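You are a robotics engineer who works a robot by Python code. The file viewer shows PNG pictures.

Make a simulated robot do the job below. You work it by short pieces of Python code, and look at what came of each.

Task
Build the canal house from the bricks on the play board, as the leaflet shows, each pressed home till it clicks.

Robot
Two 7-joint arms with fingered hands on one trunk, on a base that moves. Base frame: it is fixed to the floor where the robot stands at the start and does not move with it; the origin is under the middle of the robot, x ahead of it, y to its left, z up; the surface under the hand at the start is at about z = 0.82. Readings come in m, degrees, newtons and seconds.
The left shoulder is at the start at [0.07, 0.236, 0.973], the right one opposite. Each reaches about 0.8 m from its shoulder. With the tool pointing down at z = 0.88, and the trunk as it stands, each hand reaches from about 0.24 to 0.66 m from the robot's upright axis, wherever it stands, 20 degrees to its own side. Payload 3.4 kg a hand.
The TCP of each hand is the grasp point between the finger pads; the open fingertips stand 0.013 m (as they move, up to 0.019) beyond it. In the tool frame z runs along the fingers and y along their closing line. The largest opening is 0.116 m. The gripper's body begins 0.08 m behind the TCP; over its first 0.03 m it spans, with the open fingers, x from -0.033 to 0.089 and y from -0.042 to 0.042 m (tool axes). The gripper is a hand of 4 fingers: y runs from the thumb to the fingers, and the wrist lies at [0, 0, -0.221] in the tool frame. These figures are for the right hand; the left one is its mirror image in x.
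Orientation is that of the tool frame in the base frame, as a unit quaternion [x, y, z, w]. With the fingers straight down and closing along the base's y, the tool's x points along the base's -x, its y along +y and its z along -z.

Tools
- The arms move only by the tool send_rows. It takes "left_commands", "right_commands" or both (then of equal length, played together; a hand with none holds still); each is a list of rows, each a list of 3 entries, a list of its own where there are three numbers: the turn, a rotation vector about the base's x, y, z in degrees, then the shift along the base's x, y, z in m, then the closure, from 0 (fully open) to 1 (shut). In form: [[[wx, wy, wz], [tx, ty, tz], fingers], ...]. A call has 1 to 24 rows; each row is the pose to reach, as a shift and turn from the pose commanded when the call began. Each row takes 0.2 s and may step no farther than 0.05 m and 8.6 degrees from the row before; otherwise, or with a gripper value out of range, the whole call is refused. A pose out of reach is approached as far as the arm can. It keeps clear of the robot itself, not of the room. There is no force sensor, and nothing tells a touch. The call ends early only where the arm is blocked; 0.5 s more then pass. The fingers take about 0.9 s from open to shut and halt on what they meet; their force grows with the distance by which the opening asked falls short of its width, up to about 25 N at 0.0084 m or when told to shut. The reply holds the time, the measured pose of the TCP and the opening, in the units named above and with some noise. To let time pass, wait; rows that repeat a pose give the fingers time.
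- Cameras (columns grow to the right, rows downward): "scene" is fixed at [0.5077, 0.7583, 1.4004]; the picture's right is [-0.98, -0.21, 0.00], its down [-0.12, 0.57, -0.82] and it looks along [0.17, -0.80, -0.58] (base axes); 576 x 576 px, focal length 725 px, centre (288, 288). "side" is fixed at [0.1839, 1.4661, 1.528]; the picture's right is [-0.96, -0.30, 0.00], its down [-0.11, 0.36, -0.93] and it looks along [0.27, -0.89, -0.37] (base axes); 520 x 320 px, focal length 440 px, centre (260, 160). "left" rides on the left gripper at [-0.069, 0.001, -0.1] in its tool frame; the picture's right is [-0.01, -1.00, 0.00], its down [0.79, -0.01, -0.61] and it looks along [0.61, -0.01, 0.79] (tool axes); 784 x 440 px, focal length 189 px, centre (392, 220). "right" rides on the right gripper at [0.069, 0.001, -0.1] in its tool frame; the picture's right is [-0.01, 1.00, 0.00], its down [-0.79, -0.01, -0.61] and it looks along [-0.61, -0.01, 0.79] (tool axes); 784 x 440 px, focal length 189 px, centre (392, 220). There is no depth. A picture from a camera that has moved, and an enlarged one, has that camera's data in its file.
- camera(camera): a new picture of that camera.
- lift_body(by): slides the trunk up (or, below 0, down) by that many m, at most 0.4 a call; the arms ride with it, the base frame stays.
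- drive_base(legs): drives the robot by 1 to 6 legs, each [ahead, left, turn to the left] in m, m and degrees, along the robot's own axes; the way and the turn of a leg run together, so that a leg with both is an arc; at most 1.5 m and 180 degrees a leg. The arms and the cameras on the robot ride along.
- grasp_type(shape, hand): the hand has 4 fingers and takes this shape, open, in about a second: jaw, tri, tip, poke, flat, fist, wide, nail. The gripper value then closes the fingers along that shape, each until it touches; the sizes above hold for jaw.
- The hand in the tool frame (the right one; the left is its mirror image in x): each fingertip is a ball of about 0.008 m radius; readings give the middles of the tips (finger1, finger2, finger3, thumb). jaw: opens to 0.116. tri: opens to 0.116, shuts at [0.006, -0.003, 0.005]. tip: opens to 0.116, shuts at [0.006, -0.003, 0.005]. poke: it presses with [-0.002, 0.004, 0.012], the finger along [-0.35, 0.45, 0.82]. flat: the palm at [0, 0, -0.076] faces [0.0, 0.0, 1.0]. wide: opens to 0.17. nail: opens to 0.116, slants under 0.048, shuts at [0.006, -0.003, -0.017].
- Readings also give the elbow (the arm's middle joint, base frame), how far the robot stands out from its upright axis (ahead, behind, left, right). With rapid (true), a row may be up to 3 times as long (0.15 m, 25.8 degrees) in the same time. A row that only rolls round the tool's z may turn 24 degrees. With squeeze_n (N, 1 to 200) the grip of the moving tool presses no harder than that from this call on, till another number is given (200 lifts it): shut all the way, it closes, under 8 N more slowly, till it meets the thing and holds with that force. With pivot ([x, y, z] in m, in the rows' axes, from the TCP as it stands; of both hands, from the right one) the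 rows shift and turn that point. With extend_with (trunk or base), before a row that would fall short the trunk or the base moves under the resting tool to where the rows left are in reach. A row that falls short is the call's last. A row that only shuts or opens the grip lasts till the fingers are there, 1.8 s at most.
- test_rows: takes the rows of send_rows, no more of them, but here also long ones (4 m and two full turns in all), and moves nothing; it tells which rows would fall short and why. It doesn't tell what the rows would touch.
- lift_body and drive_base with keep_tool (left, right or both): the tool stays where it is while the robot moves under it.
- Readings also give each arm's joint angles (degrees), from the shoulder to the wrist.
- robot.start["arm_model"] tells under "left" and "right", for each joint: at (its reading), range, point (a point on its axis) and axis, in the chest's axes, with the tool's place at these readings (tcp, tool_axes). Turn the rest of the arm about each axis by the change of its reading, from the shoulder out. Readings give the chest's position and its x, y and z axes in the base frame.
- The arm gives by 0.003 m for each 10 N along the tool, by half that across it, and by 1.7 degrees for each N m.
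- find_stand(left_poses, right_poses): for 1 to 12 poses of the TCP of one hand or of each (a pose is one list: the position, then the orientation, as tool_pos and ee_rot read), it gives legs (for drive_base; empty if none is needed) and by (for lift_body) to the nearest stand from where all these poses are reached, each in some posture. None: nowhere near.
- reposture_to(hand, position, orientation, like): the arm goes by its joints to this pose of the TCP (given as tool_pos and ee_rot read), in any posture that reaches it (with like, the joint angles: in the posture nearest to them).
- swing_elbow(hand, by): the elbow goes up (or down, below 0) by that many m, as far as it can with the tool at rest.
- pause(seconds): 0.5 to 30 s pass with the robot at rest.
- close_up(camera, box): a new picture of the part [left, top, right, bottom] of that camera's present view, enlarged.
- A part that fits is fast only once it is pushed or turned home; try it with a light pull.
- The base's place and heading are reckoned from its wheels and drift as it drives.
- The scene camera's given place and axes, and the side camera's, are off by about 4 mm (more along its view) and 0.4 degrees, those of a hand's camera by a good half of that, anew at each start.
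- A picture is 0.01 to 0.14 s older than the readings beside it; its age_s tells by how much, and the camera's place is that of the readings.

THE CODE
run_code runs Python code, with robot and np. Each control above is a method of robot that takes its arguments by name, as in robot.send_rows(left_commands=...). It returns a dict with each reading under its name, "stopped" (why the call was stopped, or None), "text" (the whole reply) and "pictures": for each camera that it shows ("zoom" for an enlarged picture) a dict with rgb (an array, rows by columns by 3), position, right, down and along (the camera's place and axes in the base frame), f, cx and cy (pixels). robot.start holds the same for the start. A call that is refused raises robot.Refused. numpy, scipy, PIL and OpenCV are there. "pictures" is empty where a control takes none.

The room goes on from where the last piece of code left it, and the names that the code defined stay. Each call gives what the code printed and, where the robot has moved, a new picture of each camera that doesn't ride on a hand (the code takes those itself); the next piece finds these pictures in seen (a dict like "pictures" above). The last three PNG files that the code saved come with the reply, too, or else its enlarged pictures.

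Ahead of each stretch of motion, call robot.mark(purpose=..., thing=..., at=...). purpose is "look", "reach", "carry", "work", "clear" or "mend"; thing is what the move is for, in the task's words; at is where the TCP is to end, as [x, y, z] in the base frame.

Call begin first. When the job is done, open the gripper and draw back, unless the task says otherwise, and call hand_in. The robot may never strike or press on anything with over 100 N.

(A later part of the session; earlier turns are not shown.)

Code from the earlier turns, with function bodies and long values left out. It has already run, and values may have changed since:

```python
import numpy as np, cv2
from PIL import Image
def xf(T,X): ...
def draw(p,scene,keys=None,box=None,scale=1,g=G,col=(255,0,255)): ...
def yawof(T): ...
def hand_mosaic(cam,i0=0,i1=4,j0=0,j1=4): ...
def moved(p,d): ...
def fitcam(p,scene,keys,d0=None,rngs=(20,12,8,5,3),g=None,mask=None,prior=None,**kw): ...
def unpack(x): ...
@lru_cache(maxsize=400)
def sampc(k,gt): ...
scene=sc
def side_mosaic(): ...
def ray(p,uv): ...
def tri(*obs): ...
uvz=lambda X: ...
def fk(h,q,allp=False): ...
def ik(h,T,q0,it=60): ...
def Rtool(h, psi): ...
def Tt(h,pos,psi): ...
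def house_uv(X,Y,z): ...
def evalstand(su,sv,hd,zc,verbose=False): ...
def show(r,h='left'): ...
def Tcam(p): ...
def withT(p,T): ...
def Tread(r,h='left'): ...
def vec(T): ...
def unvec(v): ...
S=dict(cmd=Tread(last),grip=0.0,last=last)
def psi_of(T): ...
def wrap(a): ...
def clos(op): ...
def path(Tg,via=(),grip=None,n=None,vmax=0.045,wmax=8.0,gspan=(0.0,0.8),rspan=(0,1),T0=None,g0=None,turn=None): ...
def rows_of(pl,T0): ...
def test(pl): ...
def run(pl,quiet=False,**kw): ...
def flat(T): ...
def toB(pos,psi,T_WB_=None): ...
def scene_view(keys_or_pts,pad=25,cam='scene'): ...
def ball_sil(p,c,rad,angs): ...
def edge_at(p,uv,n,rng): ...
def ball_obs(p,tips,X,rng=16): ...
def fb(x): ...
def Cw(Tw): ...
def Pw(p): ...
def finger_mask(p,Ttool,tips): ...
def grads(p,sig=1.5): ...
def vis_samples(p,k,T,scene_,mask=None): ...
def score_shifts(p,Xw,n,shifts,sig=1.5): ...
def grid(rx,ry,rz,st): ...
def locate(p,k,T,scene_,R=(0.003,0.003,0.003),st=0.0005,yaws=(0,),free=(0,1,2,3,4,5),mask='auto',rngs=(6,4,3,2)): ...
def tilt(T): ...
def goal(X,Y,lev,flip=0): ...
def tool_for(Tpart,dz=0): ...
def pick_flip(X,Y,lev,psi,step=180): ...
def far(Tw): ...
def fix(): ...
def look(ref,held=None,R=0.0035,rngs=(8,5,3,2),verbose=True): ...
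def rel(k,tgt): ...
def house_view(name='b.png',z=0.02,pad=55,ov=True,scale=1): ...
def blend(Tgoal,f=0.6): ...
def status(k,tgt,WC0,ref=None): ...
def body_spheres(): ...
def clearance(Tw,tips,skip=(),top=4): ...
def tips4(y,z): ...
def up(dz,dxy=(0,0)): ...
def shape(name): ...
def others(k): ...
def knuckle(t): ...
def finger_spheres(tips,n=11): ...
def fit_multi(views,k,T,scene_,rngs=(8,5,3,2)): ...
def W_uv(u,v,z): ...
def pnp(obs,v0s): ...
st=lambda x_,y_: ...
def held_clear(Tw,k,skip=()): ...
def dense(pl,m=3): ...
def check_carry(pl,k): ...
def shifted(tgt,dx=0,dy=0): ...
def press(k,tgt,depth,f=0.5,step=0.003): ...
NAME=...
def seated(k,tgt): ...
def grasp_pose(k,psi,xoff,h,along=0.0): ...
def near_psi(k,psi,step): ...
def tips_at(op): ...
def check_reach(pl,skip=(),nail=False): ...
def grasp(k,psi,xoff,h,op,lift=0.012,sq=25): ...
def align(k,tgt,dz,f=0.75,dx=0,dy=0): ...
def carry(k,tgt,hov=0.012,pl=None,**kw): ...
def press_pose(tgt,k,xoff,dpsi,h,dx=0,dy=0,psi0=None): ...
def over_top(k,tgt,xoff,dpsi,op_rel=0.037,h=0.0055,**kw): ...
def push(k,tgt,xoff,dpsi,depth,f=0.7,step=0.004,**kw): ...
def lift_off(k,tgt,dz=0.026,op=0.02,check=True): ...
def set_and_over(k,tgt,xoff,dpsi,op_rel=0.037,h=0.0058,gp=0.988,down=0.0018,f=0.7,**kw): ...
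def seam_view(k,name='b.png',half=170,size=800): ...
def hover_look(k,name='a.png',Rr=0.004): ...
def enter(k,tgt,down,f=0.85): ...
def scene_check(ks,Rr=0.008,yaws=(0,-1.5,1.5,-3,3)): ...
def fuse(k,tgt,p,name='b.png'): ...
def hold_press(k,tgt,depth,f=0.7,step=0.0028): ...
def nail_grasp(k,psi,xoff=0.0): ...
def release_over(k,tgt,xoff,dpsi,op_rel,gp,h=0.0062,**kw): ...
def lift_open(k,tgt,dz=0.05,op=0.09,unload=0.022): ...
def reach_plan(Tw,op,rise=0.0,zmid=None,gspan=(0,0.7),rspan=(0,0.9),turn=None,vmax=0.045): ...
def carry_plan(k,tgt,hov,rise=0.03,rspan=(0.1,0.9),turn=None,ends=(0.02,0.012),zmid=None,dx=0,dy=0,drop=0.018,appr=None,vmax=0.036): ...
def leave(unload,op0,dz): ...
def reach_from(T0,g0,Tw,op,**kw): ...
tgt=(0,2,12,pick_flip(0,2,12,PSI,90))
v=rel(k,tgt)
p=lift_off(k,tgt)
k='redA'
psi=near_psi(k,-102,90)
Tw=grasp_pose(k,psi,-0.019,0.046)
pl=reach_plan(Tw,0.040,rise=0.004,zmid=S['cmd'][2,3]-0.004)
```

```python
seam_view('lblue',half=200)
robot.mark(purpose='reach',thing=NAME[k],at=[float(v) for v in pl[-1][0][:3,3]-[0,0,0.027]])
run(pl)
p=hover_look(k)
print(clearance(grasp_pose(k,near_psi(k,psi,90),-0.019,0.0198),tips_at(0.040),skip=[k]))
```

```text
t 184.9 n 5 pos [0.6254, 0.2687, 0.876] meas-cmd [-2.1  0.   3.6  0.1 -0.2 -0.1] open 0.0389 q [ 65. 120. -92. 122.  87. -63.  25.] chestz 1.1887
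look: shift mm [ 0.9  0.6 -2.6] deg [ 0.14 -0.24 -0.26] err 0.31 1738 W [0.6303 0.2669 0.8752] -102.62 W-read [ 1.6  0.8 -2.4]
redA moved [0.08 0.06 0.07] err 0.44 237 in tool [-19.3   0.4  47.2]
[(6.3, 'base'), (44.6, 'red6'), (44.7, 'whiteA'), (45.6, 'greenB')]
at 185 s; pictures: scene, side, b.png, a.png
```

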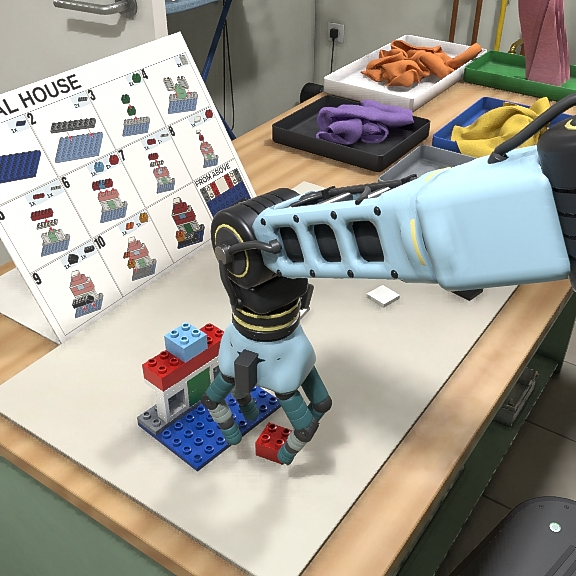

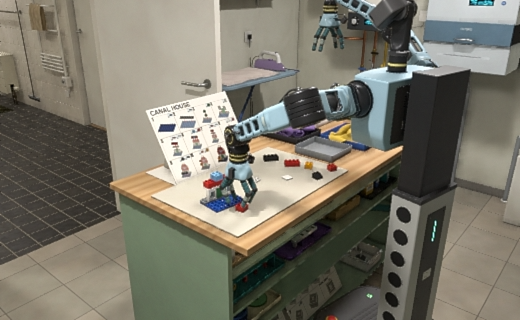

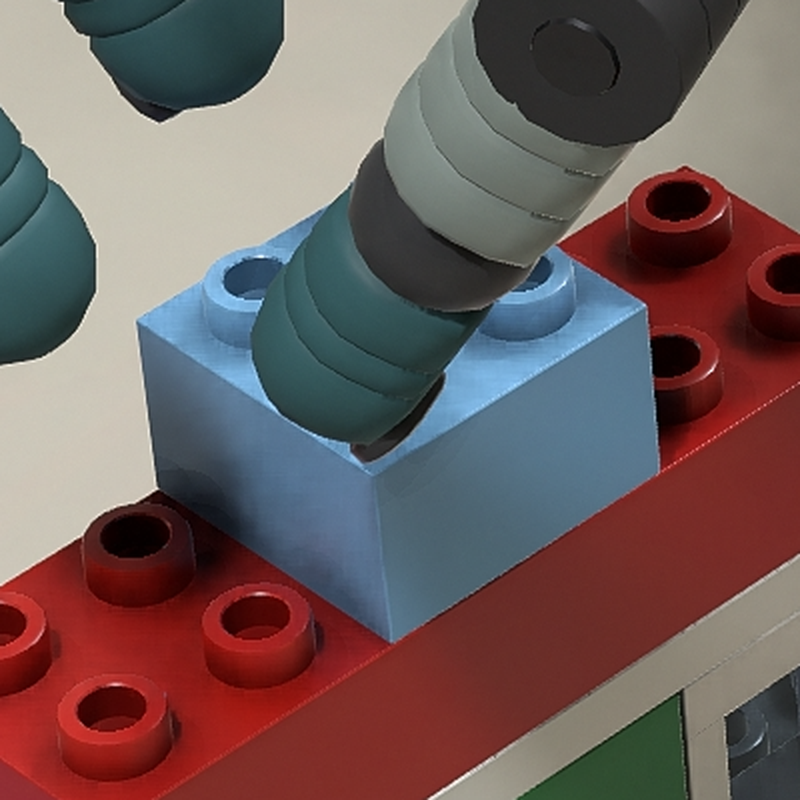

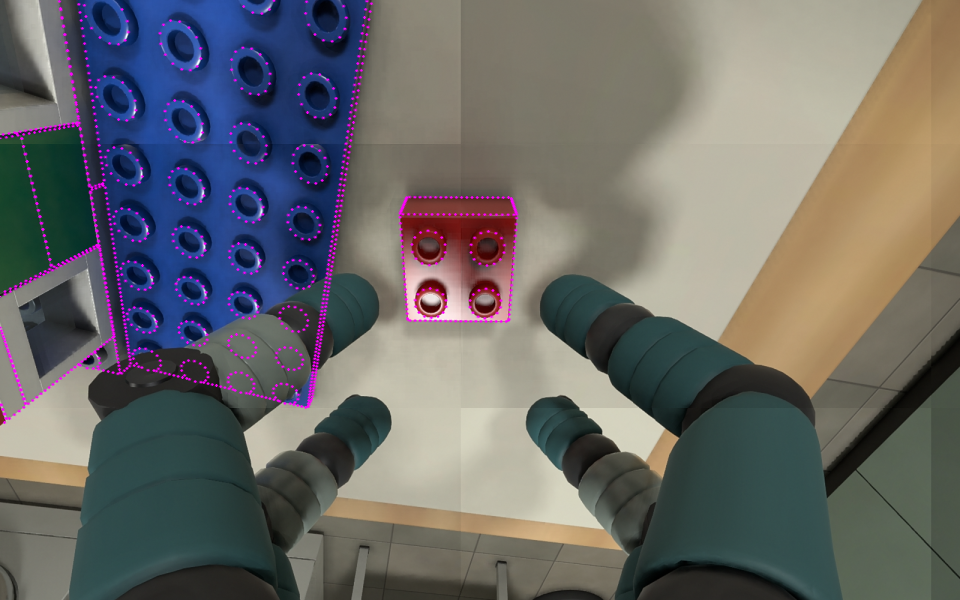

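```python
p=grasp(k,psi,-0.019,0.0195,0.022)
PSI=yawof(scene['base'])
tgt=(-2,2,12,pick_flip(-2,2,12,PSI,90)); print(tgt)
pl=carry_plan(k,tgt,0.012,rise=0.055,ends=(0.008,0.02),dx=-0.0035,appr=(-0.005,-0.014,0.014)); check_carry(pl,k)
```

```text
t 187.1 n 1 pos [0.6251, 0.2695, 0.8473] meas-cmd [-2.8  1.2  2.6  0.   0.4  0.3] open 0.0238 q [ 63. 116. -96. 120.  86. -59.  27.] chestz 1.1887
[[-0.019, 0.0224, 0.0055], [0.0191, 0.0072, -0.0005], [0.0189, -0.0058, -0.0014], [-0.0194, -0.0202, 0.0038]]
t 188.1 n 2 pos [0.6257, 0.2694, 0.8564] meas-cmd [-2.2  1.1 -0.3  0.1  0.3  0.3] open 0.0251 q [ 63. 118. -94. 121.  87. -60.  26.] chestz 1.1887
[[-0.0189, 0.0221, 0.0042], [0.0191, 0.009, -0.0005], [0.0183, -0.0078, 0.0008], [-0.0182, -0.0214, 0.0035]]
look: shift mm [ 0.64  1.37 -1.72] deg [-0.09  0.26  0.32] err 0.31 1468 W [0.6306 0.2678 0.8576] -102.05 W-read [ 1.6  1.  -0.4]
held: moved in hand [ 0.28  0.47 -2.11] hold [-18.72   0.47  17.39] err 0.35 212
height 12.3 tilt [0.41 0.26]
(-2, 2, 12, 0)
rows 8 | hand (13.9, 'lblue') | part [21.6, 42.2, 70.2, 50.4, 25.8, 8.0, 8.1, 4.1] | every row is in reach
at 188 s; pictures: scene, side, a.png
```

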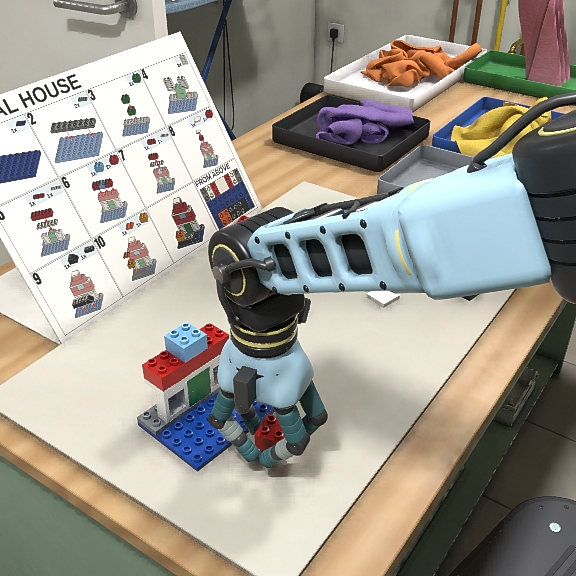

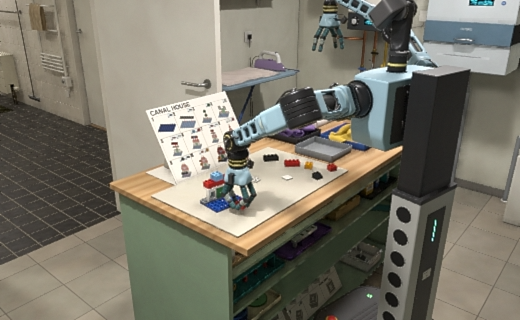

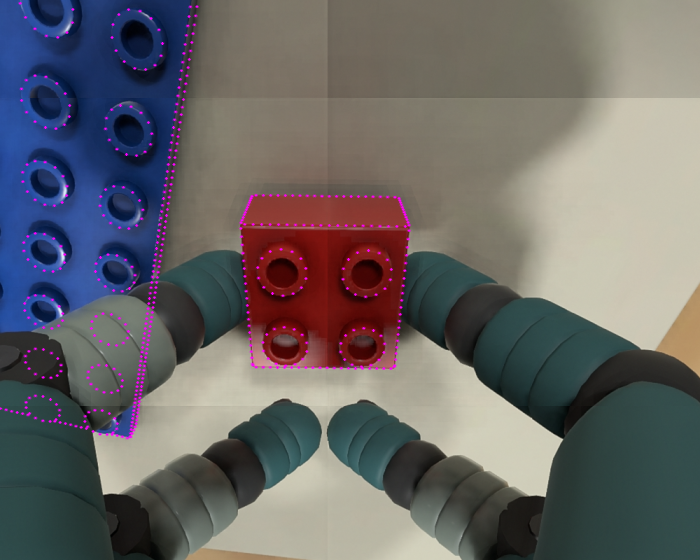

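```python
pl=carry_plan(k,tgt,0.012,rise=0.07,ends=(0.008,0.02),dx=-0.0035,appr=(-0.006,-0.012,0.018),vmax=0.033); check_carry(pl,k)
p=carry(k,tgt,pl=pl)
p=align(k,tgt,0.0056,dx=-0.0003); fuse(k,tgt,p)
```

```text
rows 9 | hand (13.9, 'lblue') | part [21.0, 38.1, 66.5, 64.4, 42.2, 19.5, 12.3, 7.4, 4.1] | every row is in reach
t 190.5 n 9 pos [0.755, 0.2487, 0.9353] meas-cmd [-3.8  0.7  2.2  0.1  0.2 -0. ] open 0.0241 q [ 66.  98. -75.  94.  93. -81.   1.] chestz 1.192
look: shift mm [ 1.96  0.43 -0.52] deg [ 0.09  0.34 -0.09] err 0.37 1128 W [0.7596 0.2455 0.9361] -119.61 W-read [ 1.5  0.5 -0.6]
held: moved in hand [0.07 0.08 0.21] hold [-18.65   0.55  17.59] err 0.24 211
rel [-1.91 -1.05 13.97  0.21 -0.25  0.08]
rel [-1.11  1.12  4.79 -0.11 -0.15  0.1 ] hold [-18.6   0.5  17.8]
fused rel [-0.81  1.07  5.17 -0.31 -0.49  0.13] 0.31 [54, 184] base in scene view [ 0. -0. -0.]
at 191 s; pictures: scene, side, a.png, b.png
```

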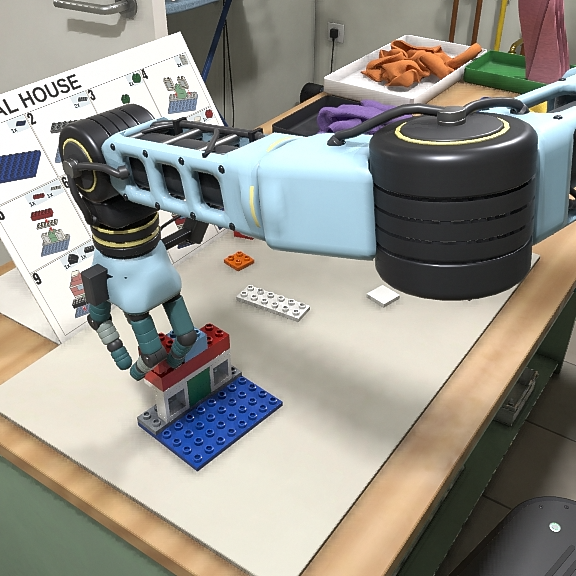

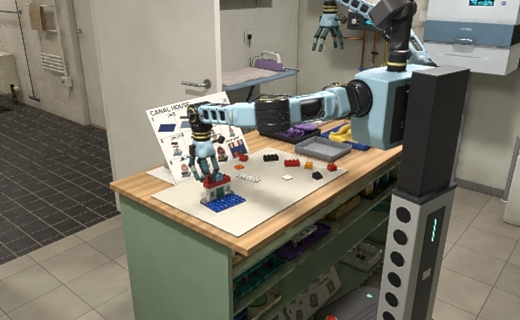

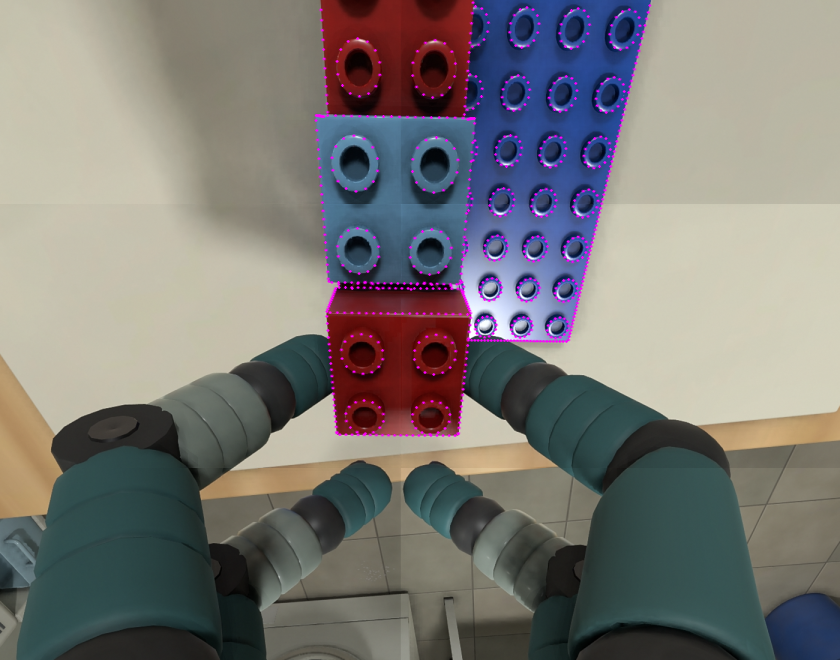

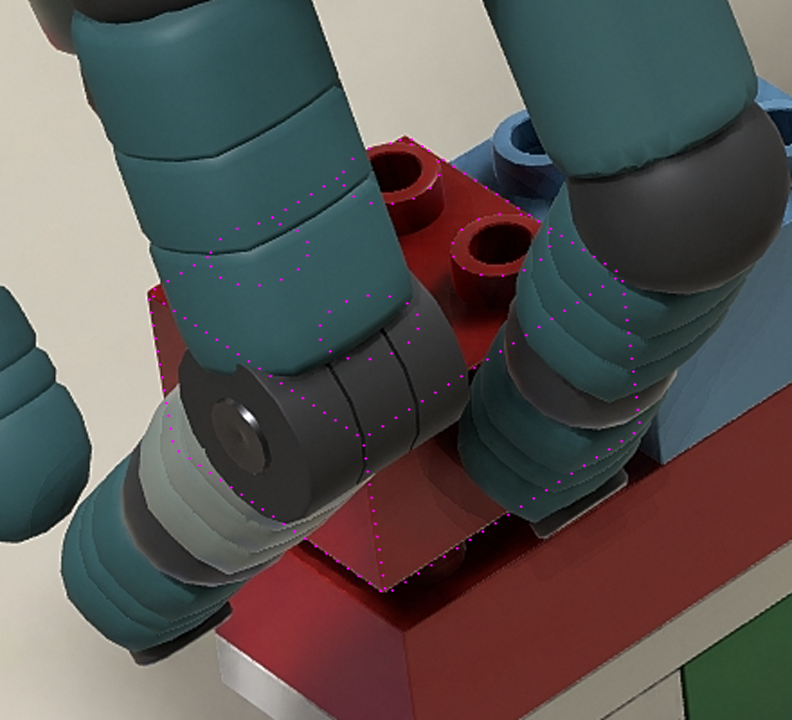

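```python
p=enter(k,tgt,0.0024,f=0.7); fuse(k,tgt,p)
```

```text
rel [-0.15 -0.03  3.2  -0.1  -0.46  0.02] give [-0.2  0.   0.2] hold [-18.9   0.2  16.9] tips [[-0.0199, 0.0208, 0.0037], [0.0192, 0.0074, 0.0], [0.0186, -0.0054, 0.0008], [-0.0182, -0.0214, 0.0035]]
fused rel [ 0.15 -0.05  3.58 -0.23 -0.8   0.08] 0.31 [57, 169] base in scene view [-0.02  0.   -0.01]
at 193 s; pictures: scene, side, b.png
```

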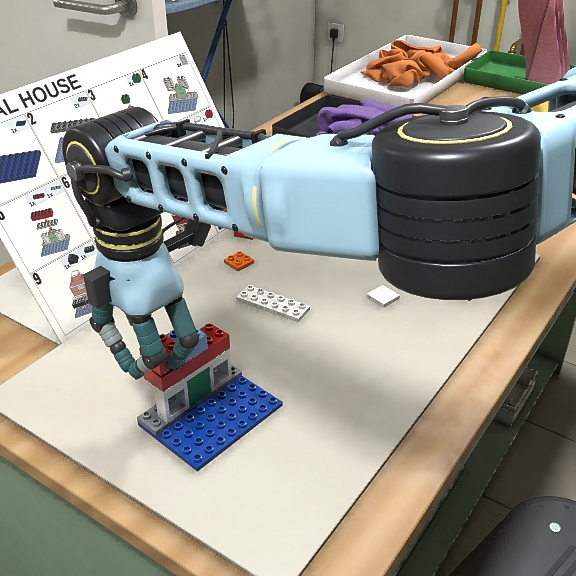

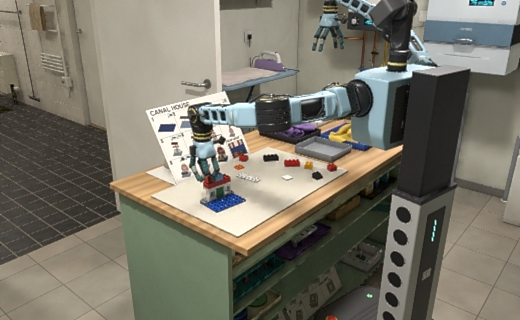

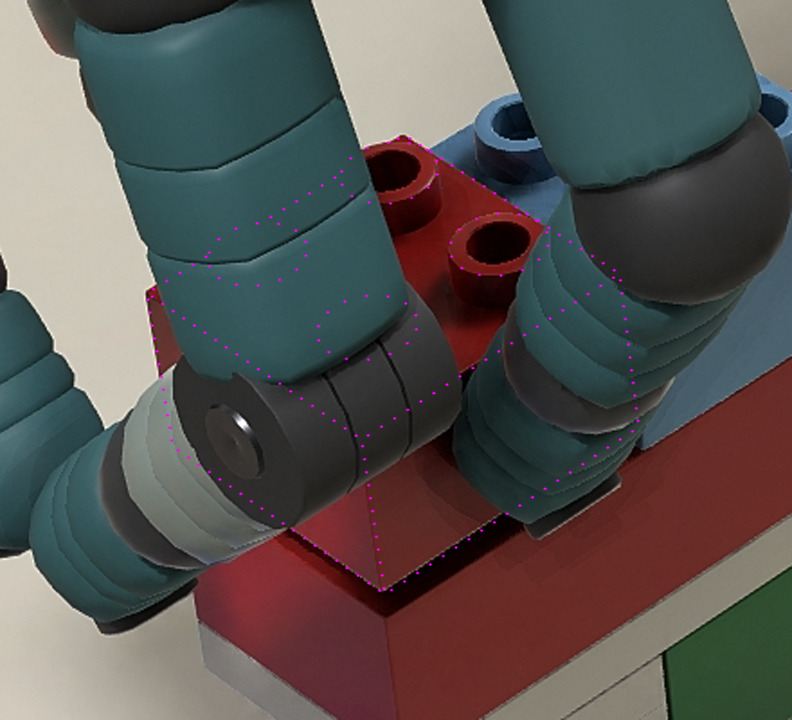

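```python
def top_press(k,tgt,xoff,dpsi=25,depth=0.013):
    p=release_over(k,tgt,xoff,dpsi,0.037,0.988)
    v=rel(k,tgt)
    if abs(v[0])<0.7 and abs(v[1])<0.7 and abs(v[5])<2:
        p=push(k,tgt,xoff,dpsi,depth,f=0.6,step=0.0035)
    else:
        Image.fromarray(draw(p,scene,box=[1100,300,2100,1100],scale=0.7)).save('a.png'); print('NOT PRESSED')
    return p
p=top_press(k,tgt,-0.019)
```

```text
t 195.2 n 7 pos [0.7477, 0.2486, 0.9472] meas-cmd [-2.4  0.3 -0.1 -0.2  0.1  0.2] open 0.0022 q [ 65. 100. -73.  97.  93. -82.  27.] chestz 1.192
[[-0.0189, 0.0102, 0.0038], [0.0189, 0.0077, 0.0041], [0.0191, -0.0076, 0.0044], [-0.0196, -0.0091, 0.0054]]
rel [ 0.27 -0.64  3.01 -1.88 -1.72  0.25] 0.29 123 tool off [ 0.2  0.6 -1. ]
t 196.9 n 6 pos [0.7465, 0.2487, 0.9384] meas-cmd [-3.6  0.8  9.3 -0.8 -0.3  0.3] open 0.0002 q [ 64. 100. -74.  97.  94. -80.  26.] chestz 1.1921
rel [ 0.33 -0.15 -0.33 -0.8  -0.98 -0.28] 0.18 87 give [-1.7 -0.7  8.5] TCP over stud tops 11.1 [[-0.0196, 0.006, 0.0029], [0.0191, 0.0051, 0.0035], [0.0186, -0.0055, 0.0048], [-0.0189, -0.0024, 0.0026]]
at 197 s; pictures: scene, side, a.png
```

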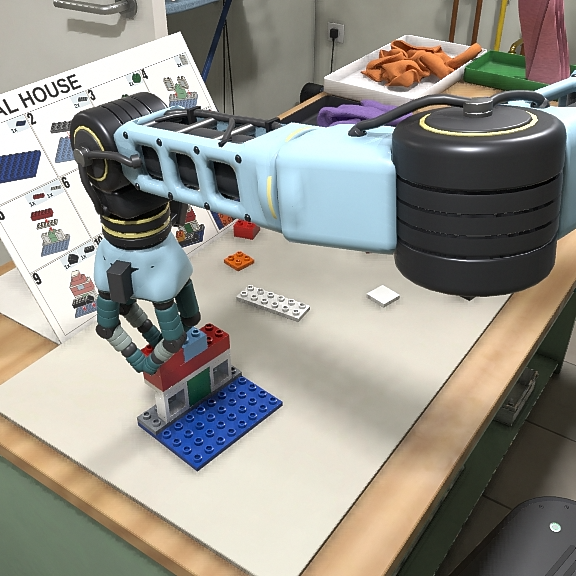

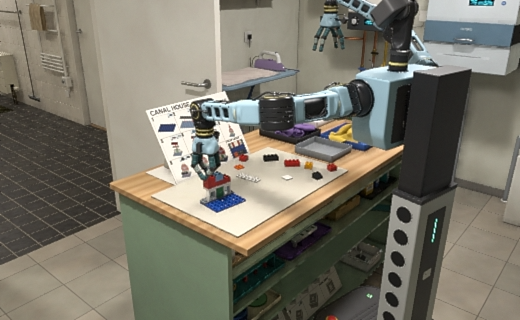

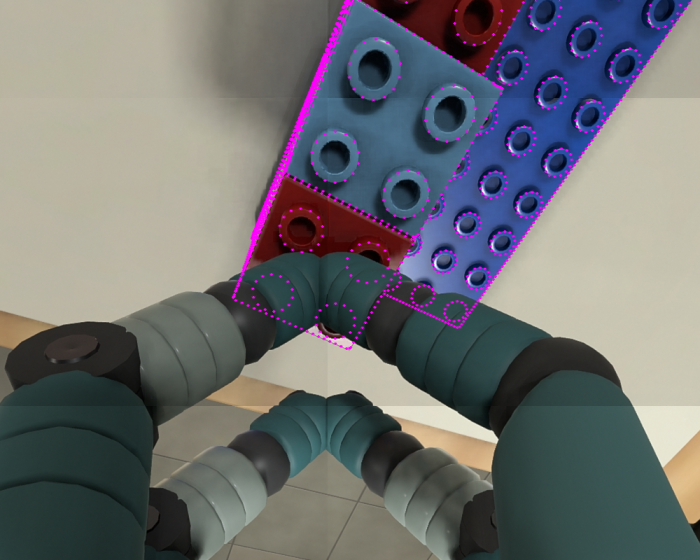

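```python
p=lift_off(k,tgt)
for q in ['redB','redC']:
  for ps in (-210,-120,-30):
    psi=near_psi(q,ps,90)
    for xo in (-0.019,0.019):
        Tw=grasp_pose(q,psi,xo,0.019)
        print(q,round(psi),xo,clearance(Tw,tips_at(0.042),skip=[q],top=2),test(reach_plan(Tw,0.042)).split('\n')[0][:100])
```

```text
base moved [-0.01  0.05 -0.03] 0.22 1224
  redA height over seat mm 0.39 err 0.21 136
hand camera: rel [ 0.39 -0.32  0.04 -0.99 -0.97 -0.04] 0.36 184
redB -187 -0.019 [(-9.3, 'leaflet'), (26.4, 'orange')] every row is in reach
redB -187 0.019 [(16.8, 'leaflet'), (24.2, 'black4')] every row is in reach
redB -97 -0.019 [(-0.1, 'leaflet'), (20.5, 'orange')] every row is in reach
redB -97 0.019 [(-8.6, 'leaflet'), (25.5, 'black4')] every row is in reach
redB -7 -0.019 [(16.8, 'leaflet'), (24.2, 'black4')] every row is in reach
redB -7 0.019 [(-9.3, 'leaflet'), (26.4, 'orange')] every row is in reach
redC -231 -0.019 [(19.8, 'yellow'), (46.2, 'slope')] every row is in reach
redC -231 0.019 [(33.5, 'slope'), (40.3, 'yellow')] every row is in reach
redC -141 -0.019 [(19.2, 'yellow'), (33.0, 'slope')] every row is in reach
redC -141 0.019 [(50.9, 'yellow'), (68.6, 'slope')] every row is in reach
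redC -51 -0.019 [(33.5, 'slope'), (40.3, 'yellow')] every row is in reach
redC -51 0.019 [(19.8, 'yellow'), (46.2, 'slope')] every row is in reach
at 198 s; pictures: scene, side, b.png
```

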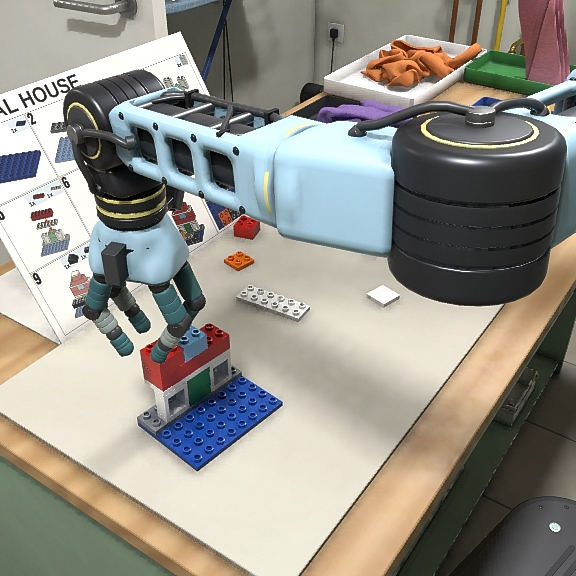

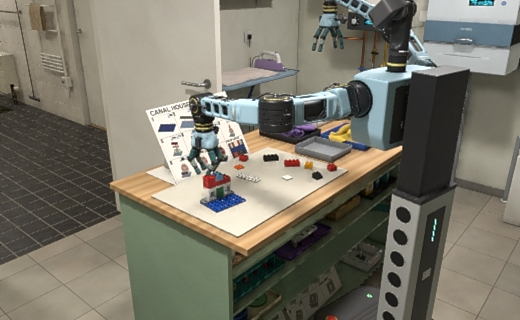

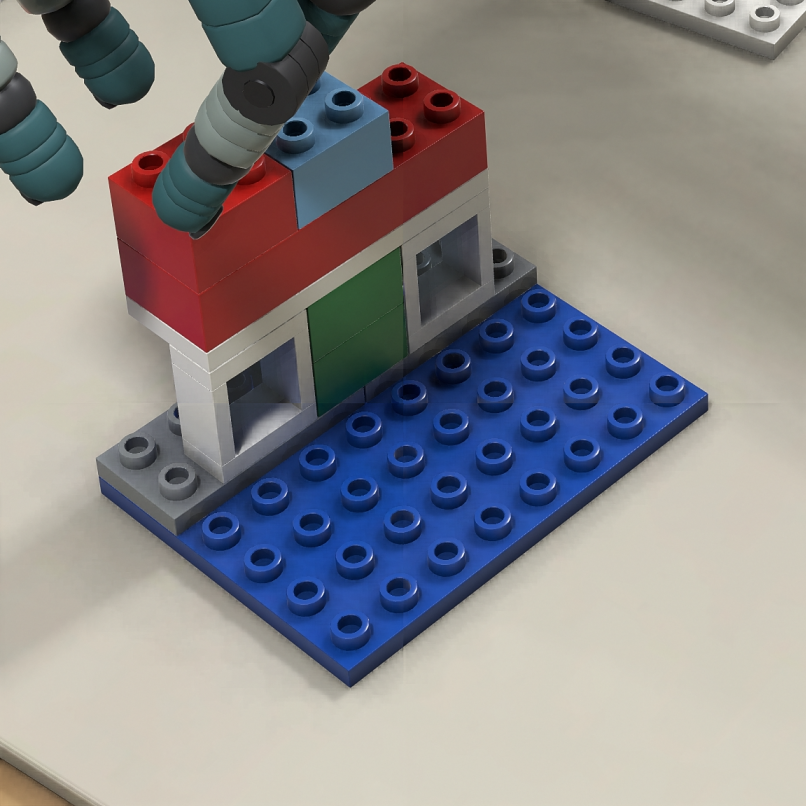

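```python
k='redC'; psi=near_psi(k,-141,90); Tw=grasp_pose(k,psi,0.019,0.046)
pl=reach_plan(Tw,0.043,rise=0.006,zmid=S['cmd'][2,3]-0.012); check_reach(pl)
cl=[clearance(S['WC']@T,tips_at(0.116*(1-g)),top=1)[0] for T,g in pl]; print(cl)
if min(cl)[0]>12:
    robot.mark(purpose='reach',thing=NAME[k],at=[float(v) for v in pl[-1][0][:3,3]-[0,0,0.027]])
    run(pl)
    p=hover_look(k)
```

```text
rows 17 | hand (18.9, 'redC') at 16 | every row is in reach
[(24.1, 'redA'), (25.9, 'redA'), (24.7, 'redA'), (22.7, 'lblue'), (41.7, 'red6'), (66.9, 'red6'), (105.4, 'red6'), (107.0, 'whiteB'), (96.0, 'tile'), (89.8, 'tile'), (72.3, 'slope'), (62.8, 'slope'), (53.8, 'slope'), (44.5, 'redC'), (34.3, 'redC'), (23.9, 'redC'), (18.9, 'redC')]
t 202.9 n 17 pos [0.38, -0.1938, 0.8728] meas-cmd [-2.2  2.2  0.7  0.  -0.1  0.2] open 0.0411 q [ 66.  16. -90. 117.  67. -95.  83.] chestz 1.1914
look: shift mm [ 1.37 -2.05 -1.35] deg [ 0.28 -0.34  0.08] err 0.2 414 W [ 0.3812 -0.1958  0.8734] -140.71 W-read [ 1.9 -1.5 -0.8]
redC moved [0.   0.06 0.22] err 0.39 234 in tool [19.  -1.3 45.5]
at 203 s; pictures: scene, side, a.png
```

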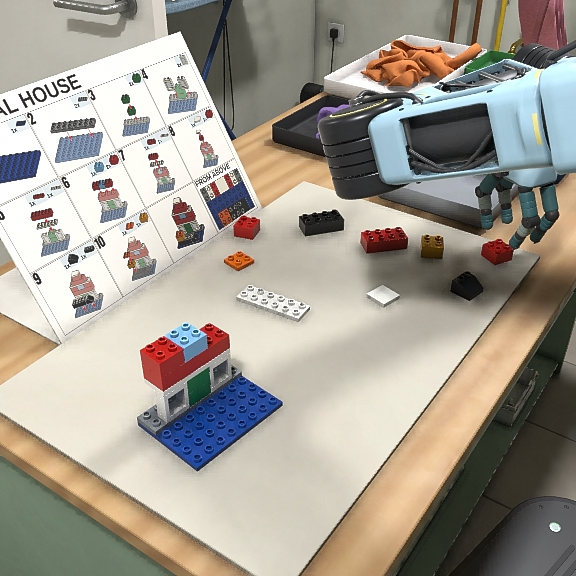

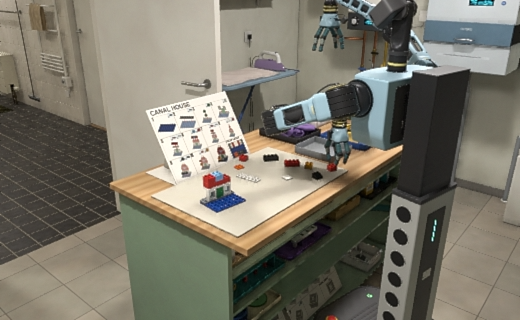

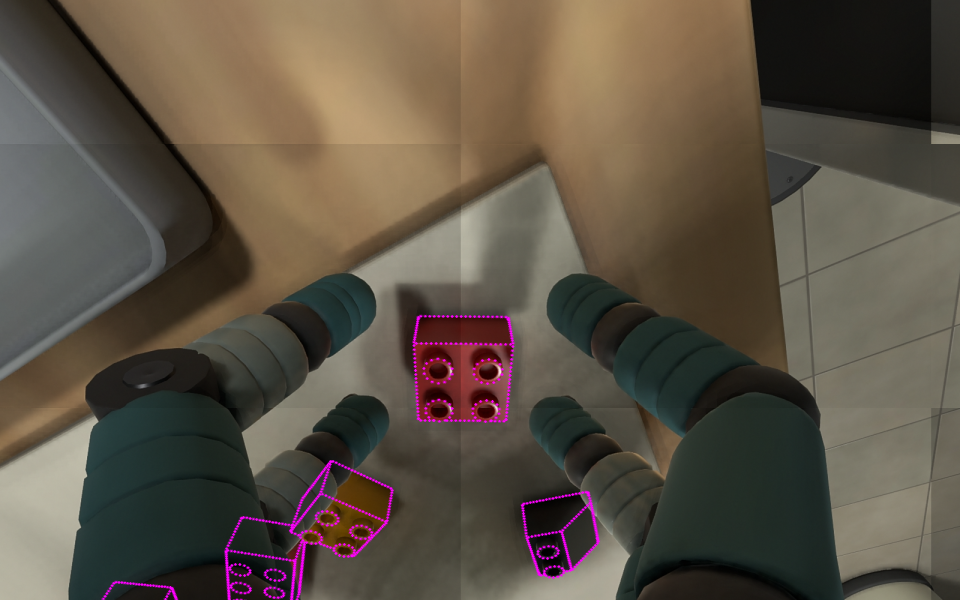

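```python
def ray_z(p,uv,z):
    T=Tcam(p); d=T[:3,:3]@np.array([(uv[0]-p['cx'])/p['f'],(uv[1]-p['cy'])/p['f'],1]); return T[:3,3]+d*(z-T[2,3])/d[2]
Tg=grasp_pose(k,psi,0.019,0.019)
Sp=finger_spheres(tips_at(0.043)); X=xf(Tg,Sp[:,:3])
for uv in [(215,215),(170,268),(0,357),(210,235)]:
    for z in (0.82,0.835,0.85):
        P=ray_z(p,(800+uv[0]/0.6,200+uv[1]/0.6),z)
        print(uv,z,uvz(P).round(3),round(float((np.linalg.norm(X-P,axis=1)-Sp[:,3]).min()*1e3),1))
```

```text
(215, 215) 0.82 [ 0.484 -0.098  0.82 ] 47.9
(215, 215) 0.835 [ 0.475 -0.098  0.835] 35.3
(215, 215) 0.85 [ 0.466 -0.098  0.85 ] 24.2
(170, 268) 0.82 [ 0.511 -0.093  0.82 ] 66.7
(170, 268) 0.835 [ 0.499 -0.093  0.835] 50.8
(170, 268) 0.85 [ 0.488 -0.094  0.85 ] 35.3
(0, 357) 0.82 [ 0.599 -0.099  0.82 ] 139.0
(0, 357) 0.835 [ 0.579 -0.099  0.835] 116.4
(0, 357) 0.85 [ 0.559 -0.099  0.85 ] 94.6
(210, 235) 0.82 [ 0.49  -0.094  0.82 ] 50.5
(210, 235) 0.835 [ 0.481 -0.095  0.835] 37.0
(210, 235) 0.85 [ 0.471 -0.095  0.85 ] 24.5
at 203 s; pictures: none, as the robot has not moved
```

```python
p=grasp(k,psi,0.019,0.019,0.022,lift=0.016)
PSI=yawof(scene['base'])
tgt=(2,2,12,pick_flip(2,2,12,PSI,90)); print(tgt)
pl=carry_plan(k,tgt,0.012,rise=0.045,ends=(0.015,0.02),dx=0.004,appr=(0.018,-0.006,0.016),vmax=0.042); check_carry(pl,k)
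```

```text
t 205.2 n 1 pos [0.3776, -0.1936, 0.8469] meas-cmd [-3.9  1.3  1.2 -0.1  0.2  0.3] open 0.0229 q [ 64.  16. -92. 115.  64. -92.  82.] chestz 1.1914
[[-0.0193, 0.0091, 0.0007], [0.0194, 0.0226, 0.0048], [0.0189, -0.0229, 0.0051], [-0.019, -0.013, 0.0027]]
t 206.2 n 2 pos [0.3779, -0.193, 0.8631] meas-cmd [-3.6  1.9  1.4 -0.1  0.2  0.3] open 0.0208 q [ 66.  16. -91. 116.  66. -93.  83.] chestz 1.1918
[[-0.0189, 0.0191, 0.0053], [0.0188, 0.0222, 0.0055], [0.0192, -0.0217, 0.006], [-0.0192, -0.0193, 0.0049]]
look: shift mm [ 3.7  -1.07 -0.8 ] deg [-0.01  0.29 -0.05] err 0.24 304 W [ 0.3804 -0.1946  0.8635] -140.77 W-read [ 3.2 -1.1 -1.1]
held: moved in hand [ 1.41 -0.12  2.  ] hold [20.41 -0.12 21.  ] err 0.3 204
height 14.4 tilt [0.46 0.06]
(2, 2, 12, 0)
rows 17 | hand (15.4, 'lblue') | part [55.1, 54.2, 57.0, 58.6, 66.5, 75.8, 87.8, 104.5, 106.6, 109.3, 105.4, 90.6, 54.4, 28.2, 17.8, 5.9, 3.9] | every row is in reach
at 206 s; pictures: scene, side, a.png
```

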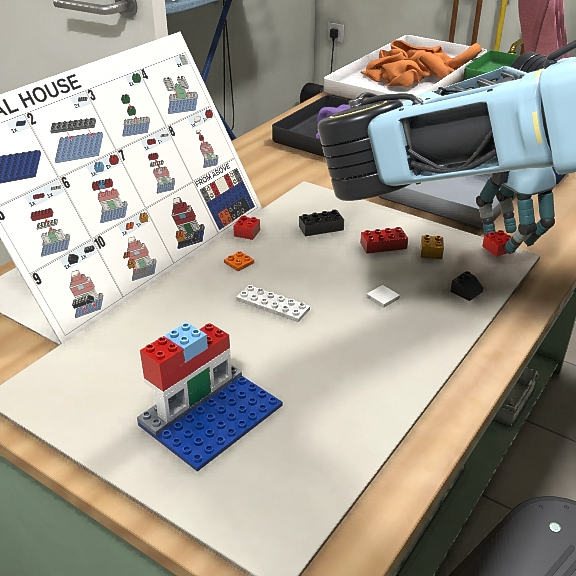

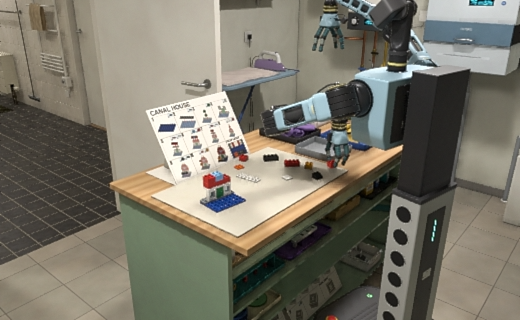

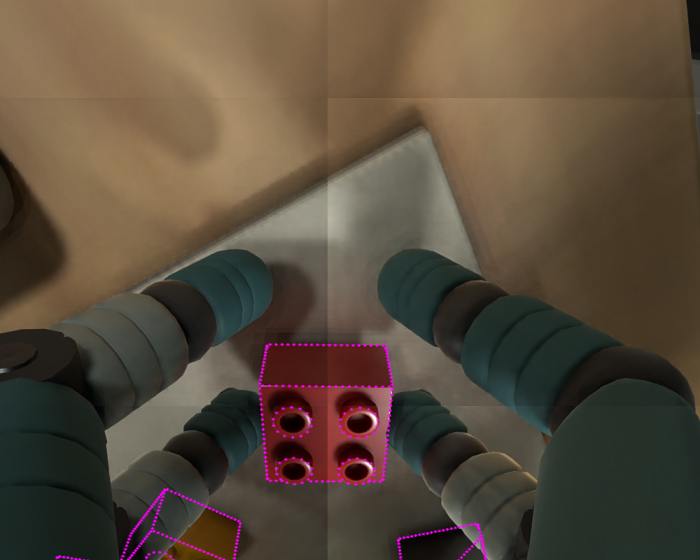

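```python
pl=carry_plan(k,tgt,0.013,rise=0.045,ends=(0.015,0.02),dx=0.006,appr=(0.018,-0.006,0.016),vmax=0.042); check_carry(pl,k)
p=carry(k,tgt,pl=pl,hov=0.013)
p=align(k,tgt,0.006,dx=0.0003,f=0.85); fuse(k,tgt,p)
```

```text
rows 16 | hand (17.6, 'lblue') | part [55.1, 54.2, 57.7, 59.5, 70.1, 79.5, 97.2, 106.9, 111.0, 107.0, 104.1, 65.2, 33.2, 22.5, 8.3, 5.9] | every row is in reach
t 210.7 n 16 pos [0.7022, 0.15, 0.9382] meas-cmd [-1.7 -0.8  1.  -0.1  0.  -0. ] open 0.0207 q [ 61.  96. -68. 113.  90. -81.  22.] chestz 1.1909
look: shift mm [-0.07 -0.51 -0.92] deg [-0.13 -0.17 -0.26] err 0.24 1096 W [0.7051 0.1486 0.9379] -120.05 W-read [ 0.6  1.9 -1.7]
held: moved in hand [-0.53  0.23 -1.06] hold [19.87  0.11 19.94] err 0.3 191
rel [ 6.69 -0.32 13.    0.56 -0.22 -0.18]
rel [ 1.02 -0.23  7.41  0.13 -0.01 -0.2 ] hold [19.8  0.  19.8]
fused rel [ 1.14 -0.19  7.54  0.04 -0.36 -0.33] 0.35 [140, 191] base in scene view [-0.01 -0.    0.  ]
at 212 s; pictures: scene, side, a.png, b.png
```

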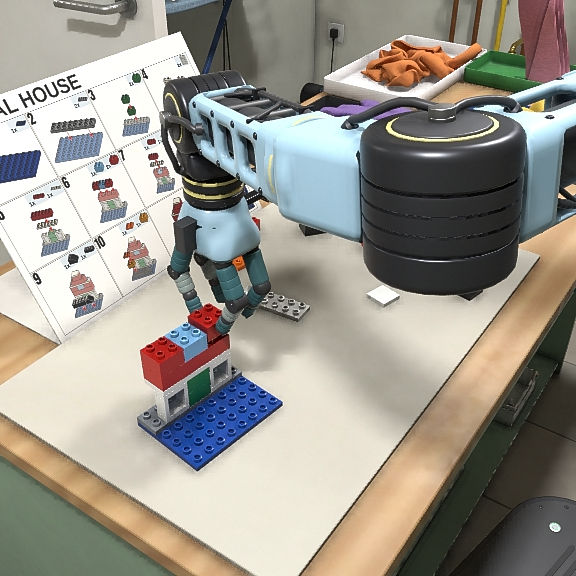

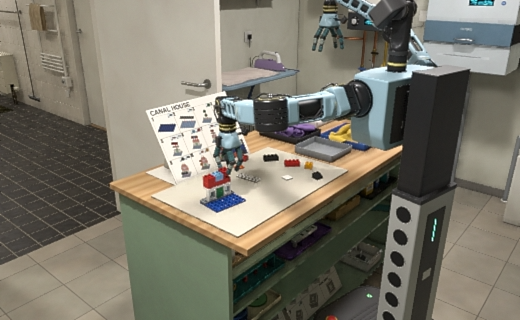

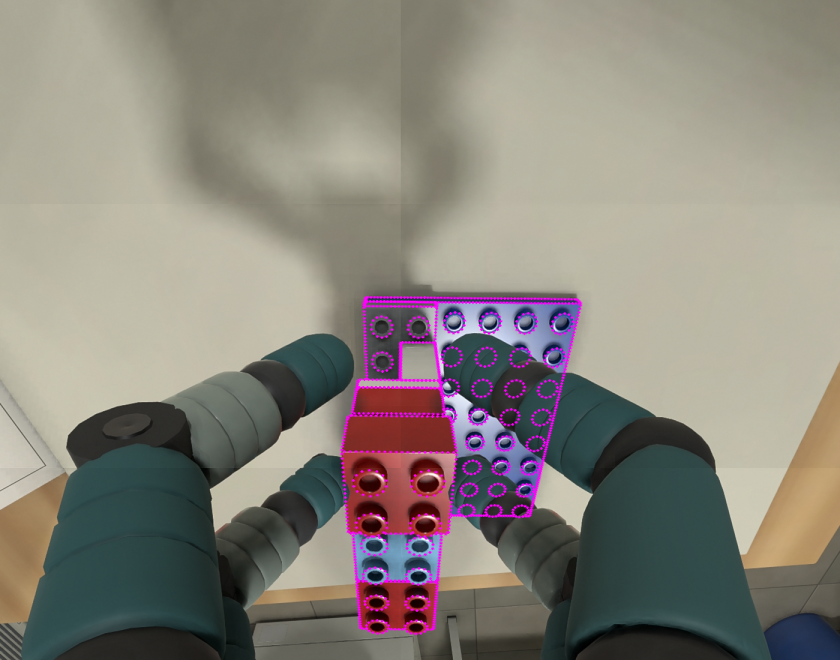

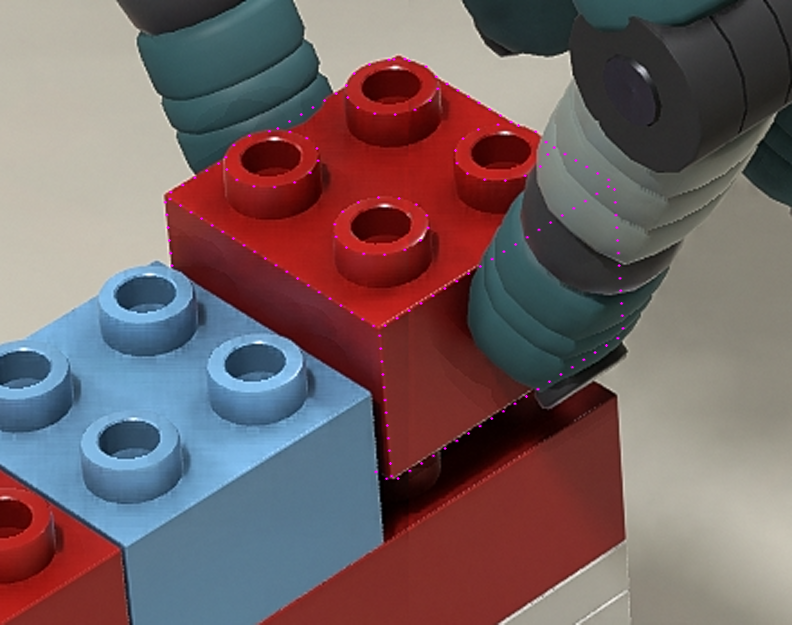

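```python
p=enter(k,tgt,0.0022,f=0.8); fuse(k,tgt,p)
```

```text
rel [ 0.05 -0.09  3.37 -0.14  0.93  0.16] give [ 0.  -0.2  1.3] hold [20.1 -0.1 19.7] tips [[-0.0189, 0.0191, 0.0053], [0.0196, 0.0209, 0.0053], [0.019, -0.0208, 0.0047], [-0.0192, -0.0193, 0.0049]]
fused rel [ 0.18 -0.    3.53 -0.15  0.58 -0.11] 0.38 [135, 191] base in scene view [ 0.11 -0.05  0.07]
at 213 s; pictures: scene, side, b.png
```

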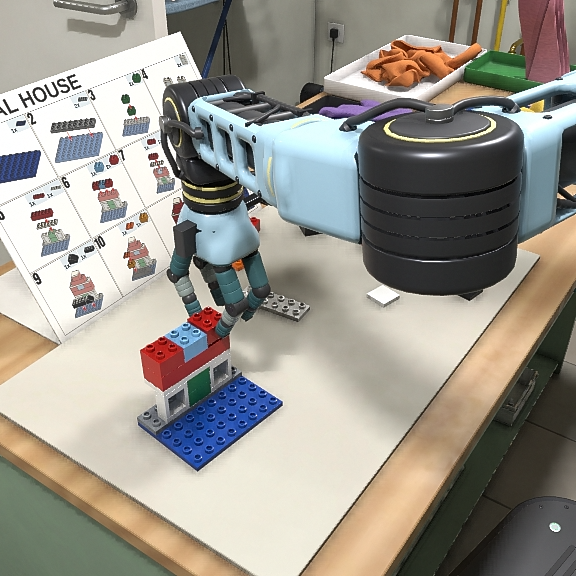

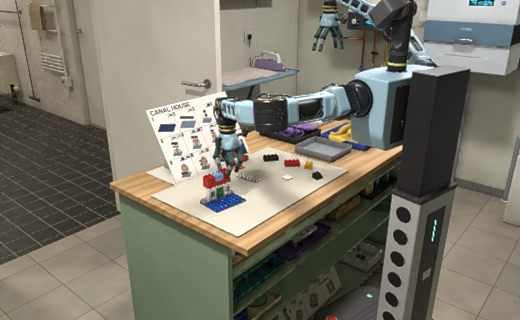

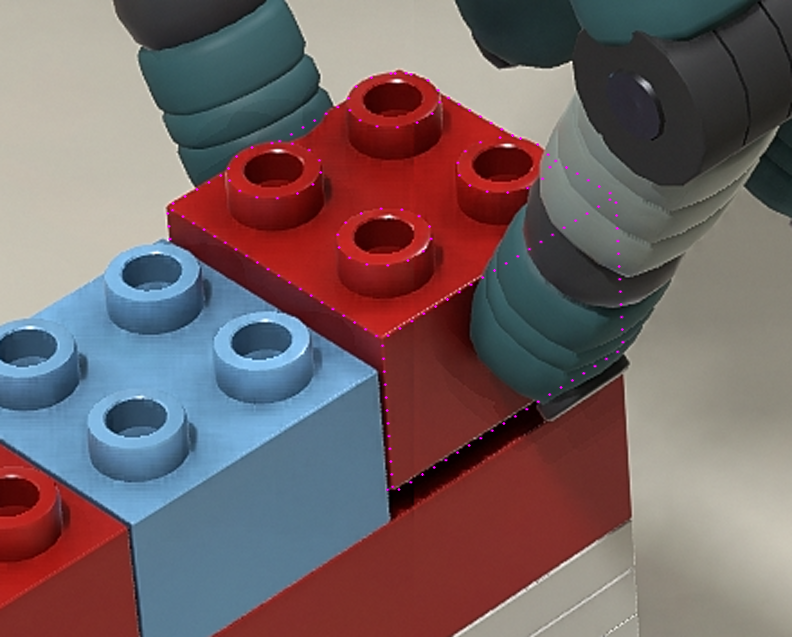

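```python
p=top_press(k,tgt,0.019,dpsi=-25)
fuse(k,tgt,p)
```

```text
t 215.0 n 7 pos [0.6995, 0.1626, 0.9483] meas-cmd [-2.5  0.5  0.6 -0.1  0.3 -0.1] open 0.0235 q [ 63.  98. -69. 113.  91. -84.  -4.] chestz 1.1899
[[-0.0184, 0.0021, -0.0026], [0.0187, 0.0207, 0.0035], [0.0185, -0.0215, 0.0038], [-0.019, -0.0077, -0.0009]]
rel [ 1.31 -3.85  3.44 -2.1  -0.33  0.59] 0.33 55 tool off [ 0.1 -0.3  0.1]
NOT PRESSED
fused rel [ 1.51 -3.45  4.29 -0.65 -0.1   0.41] 0.37 [52, 52] base in scene view [0.48 0.32 0.4 ]
at 217 s; pictures: scene, side, a.png, b.png
```

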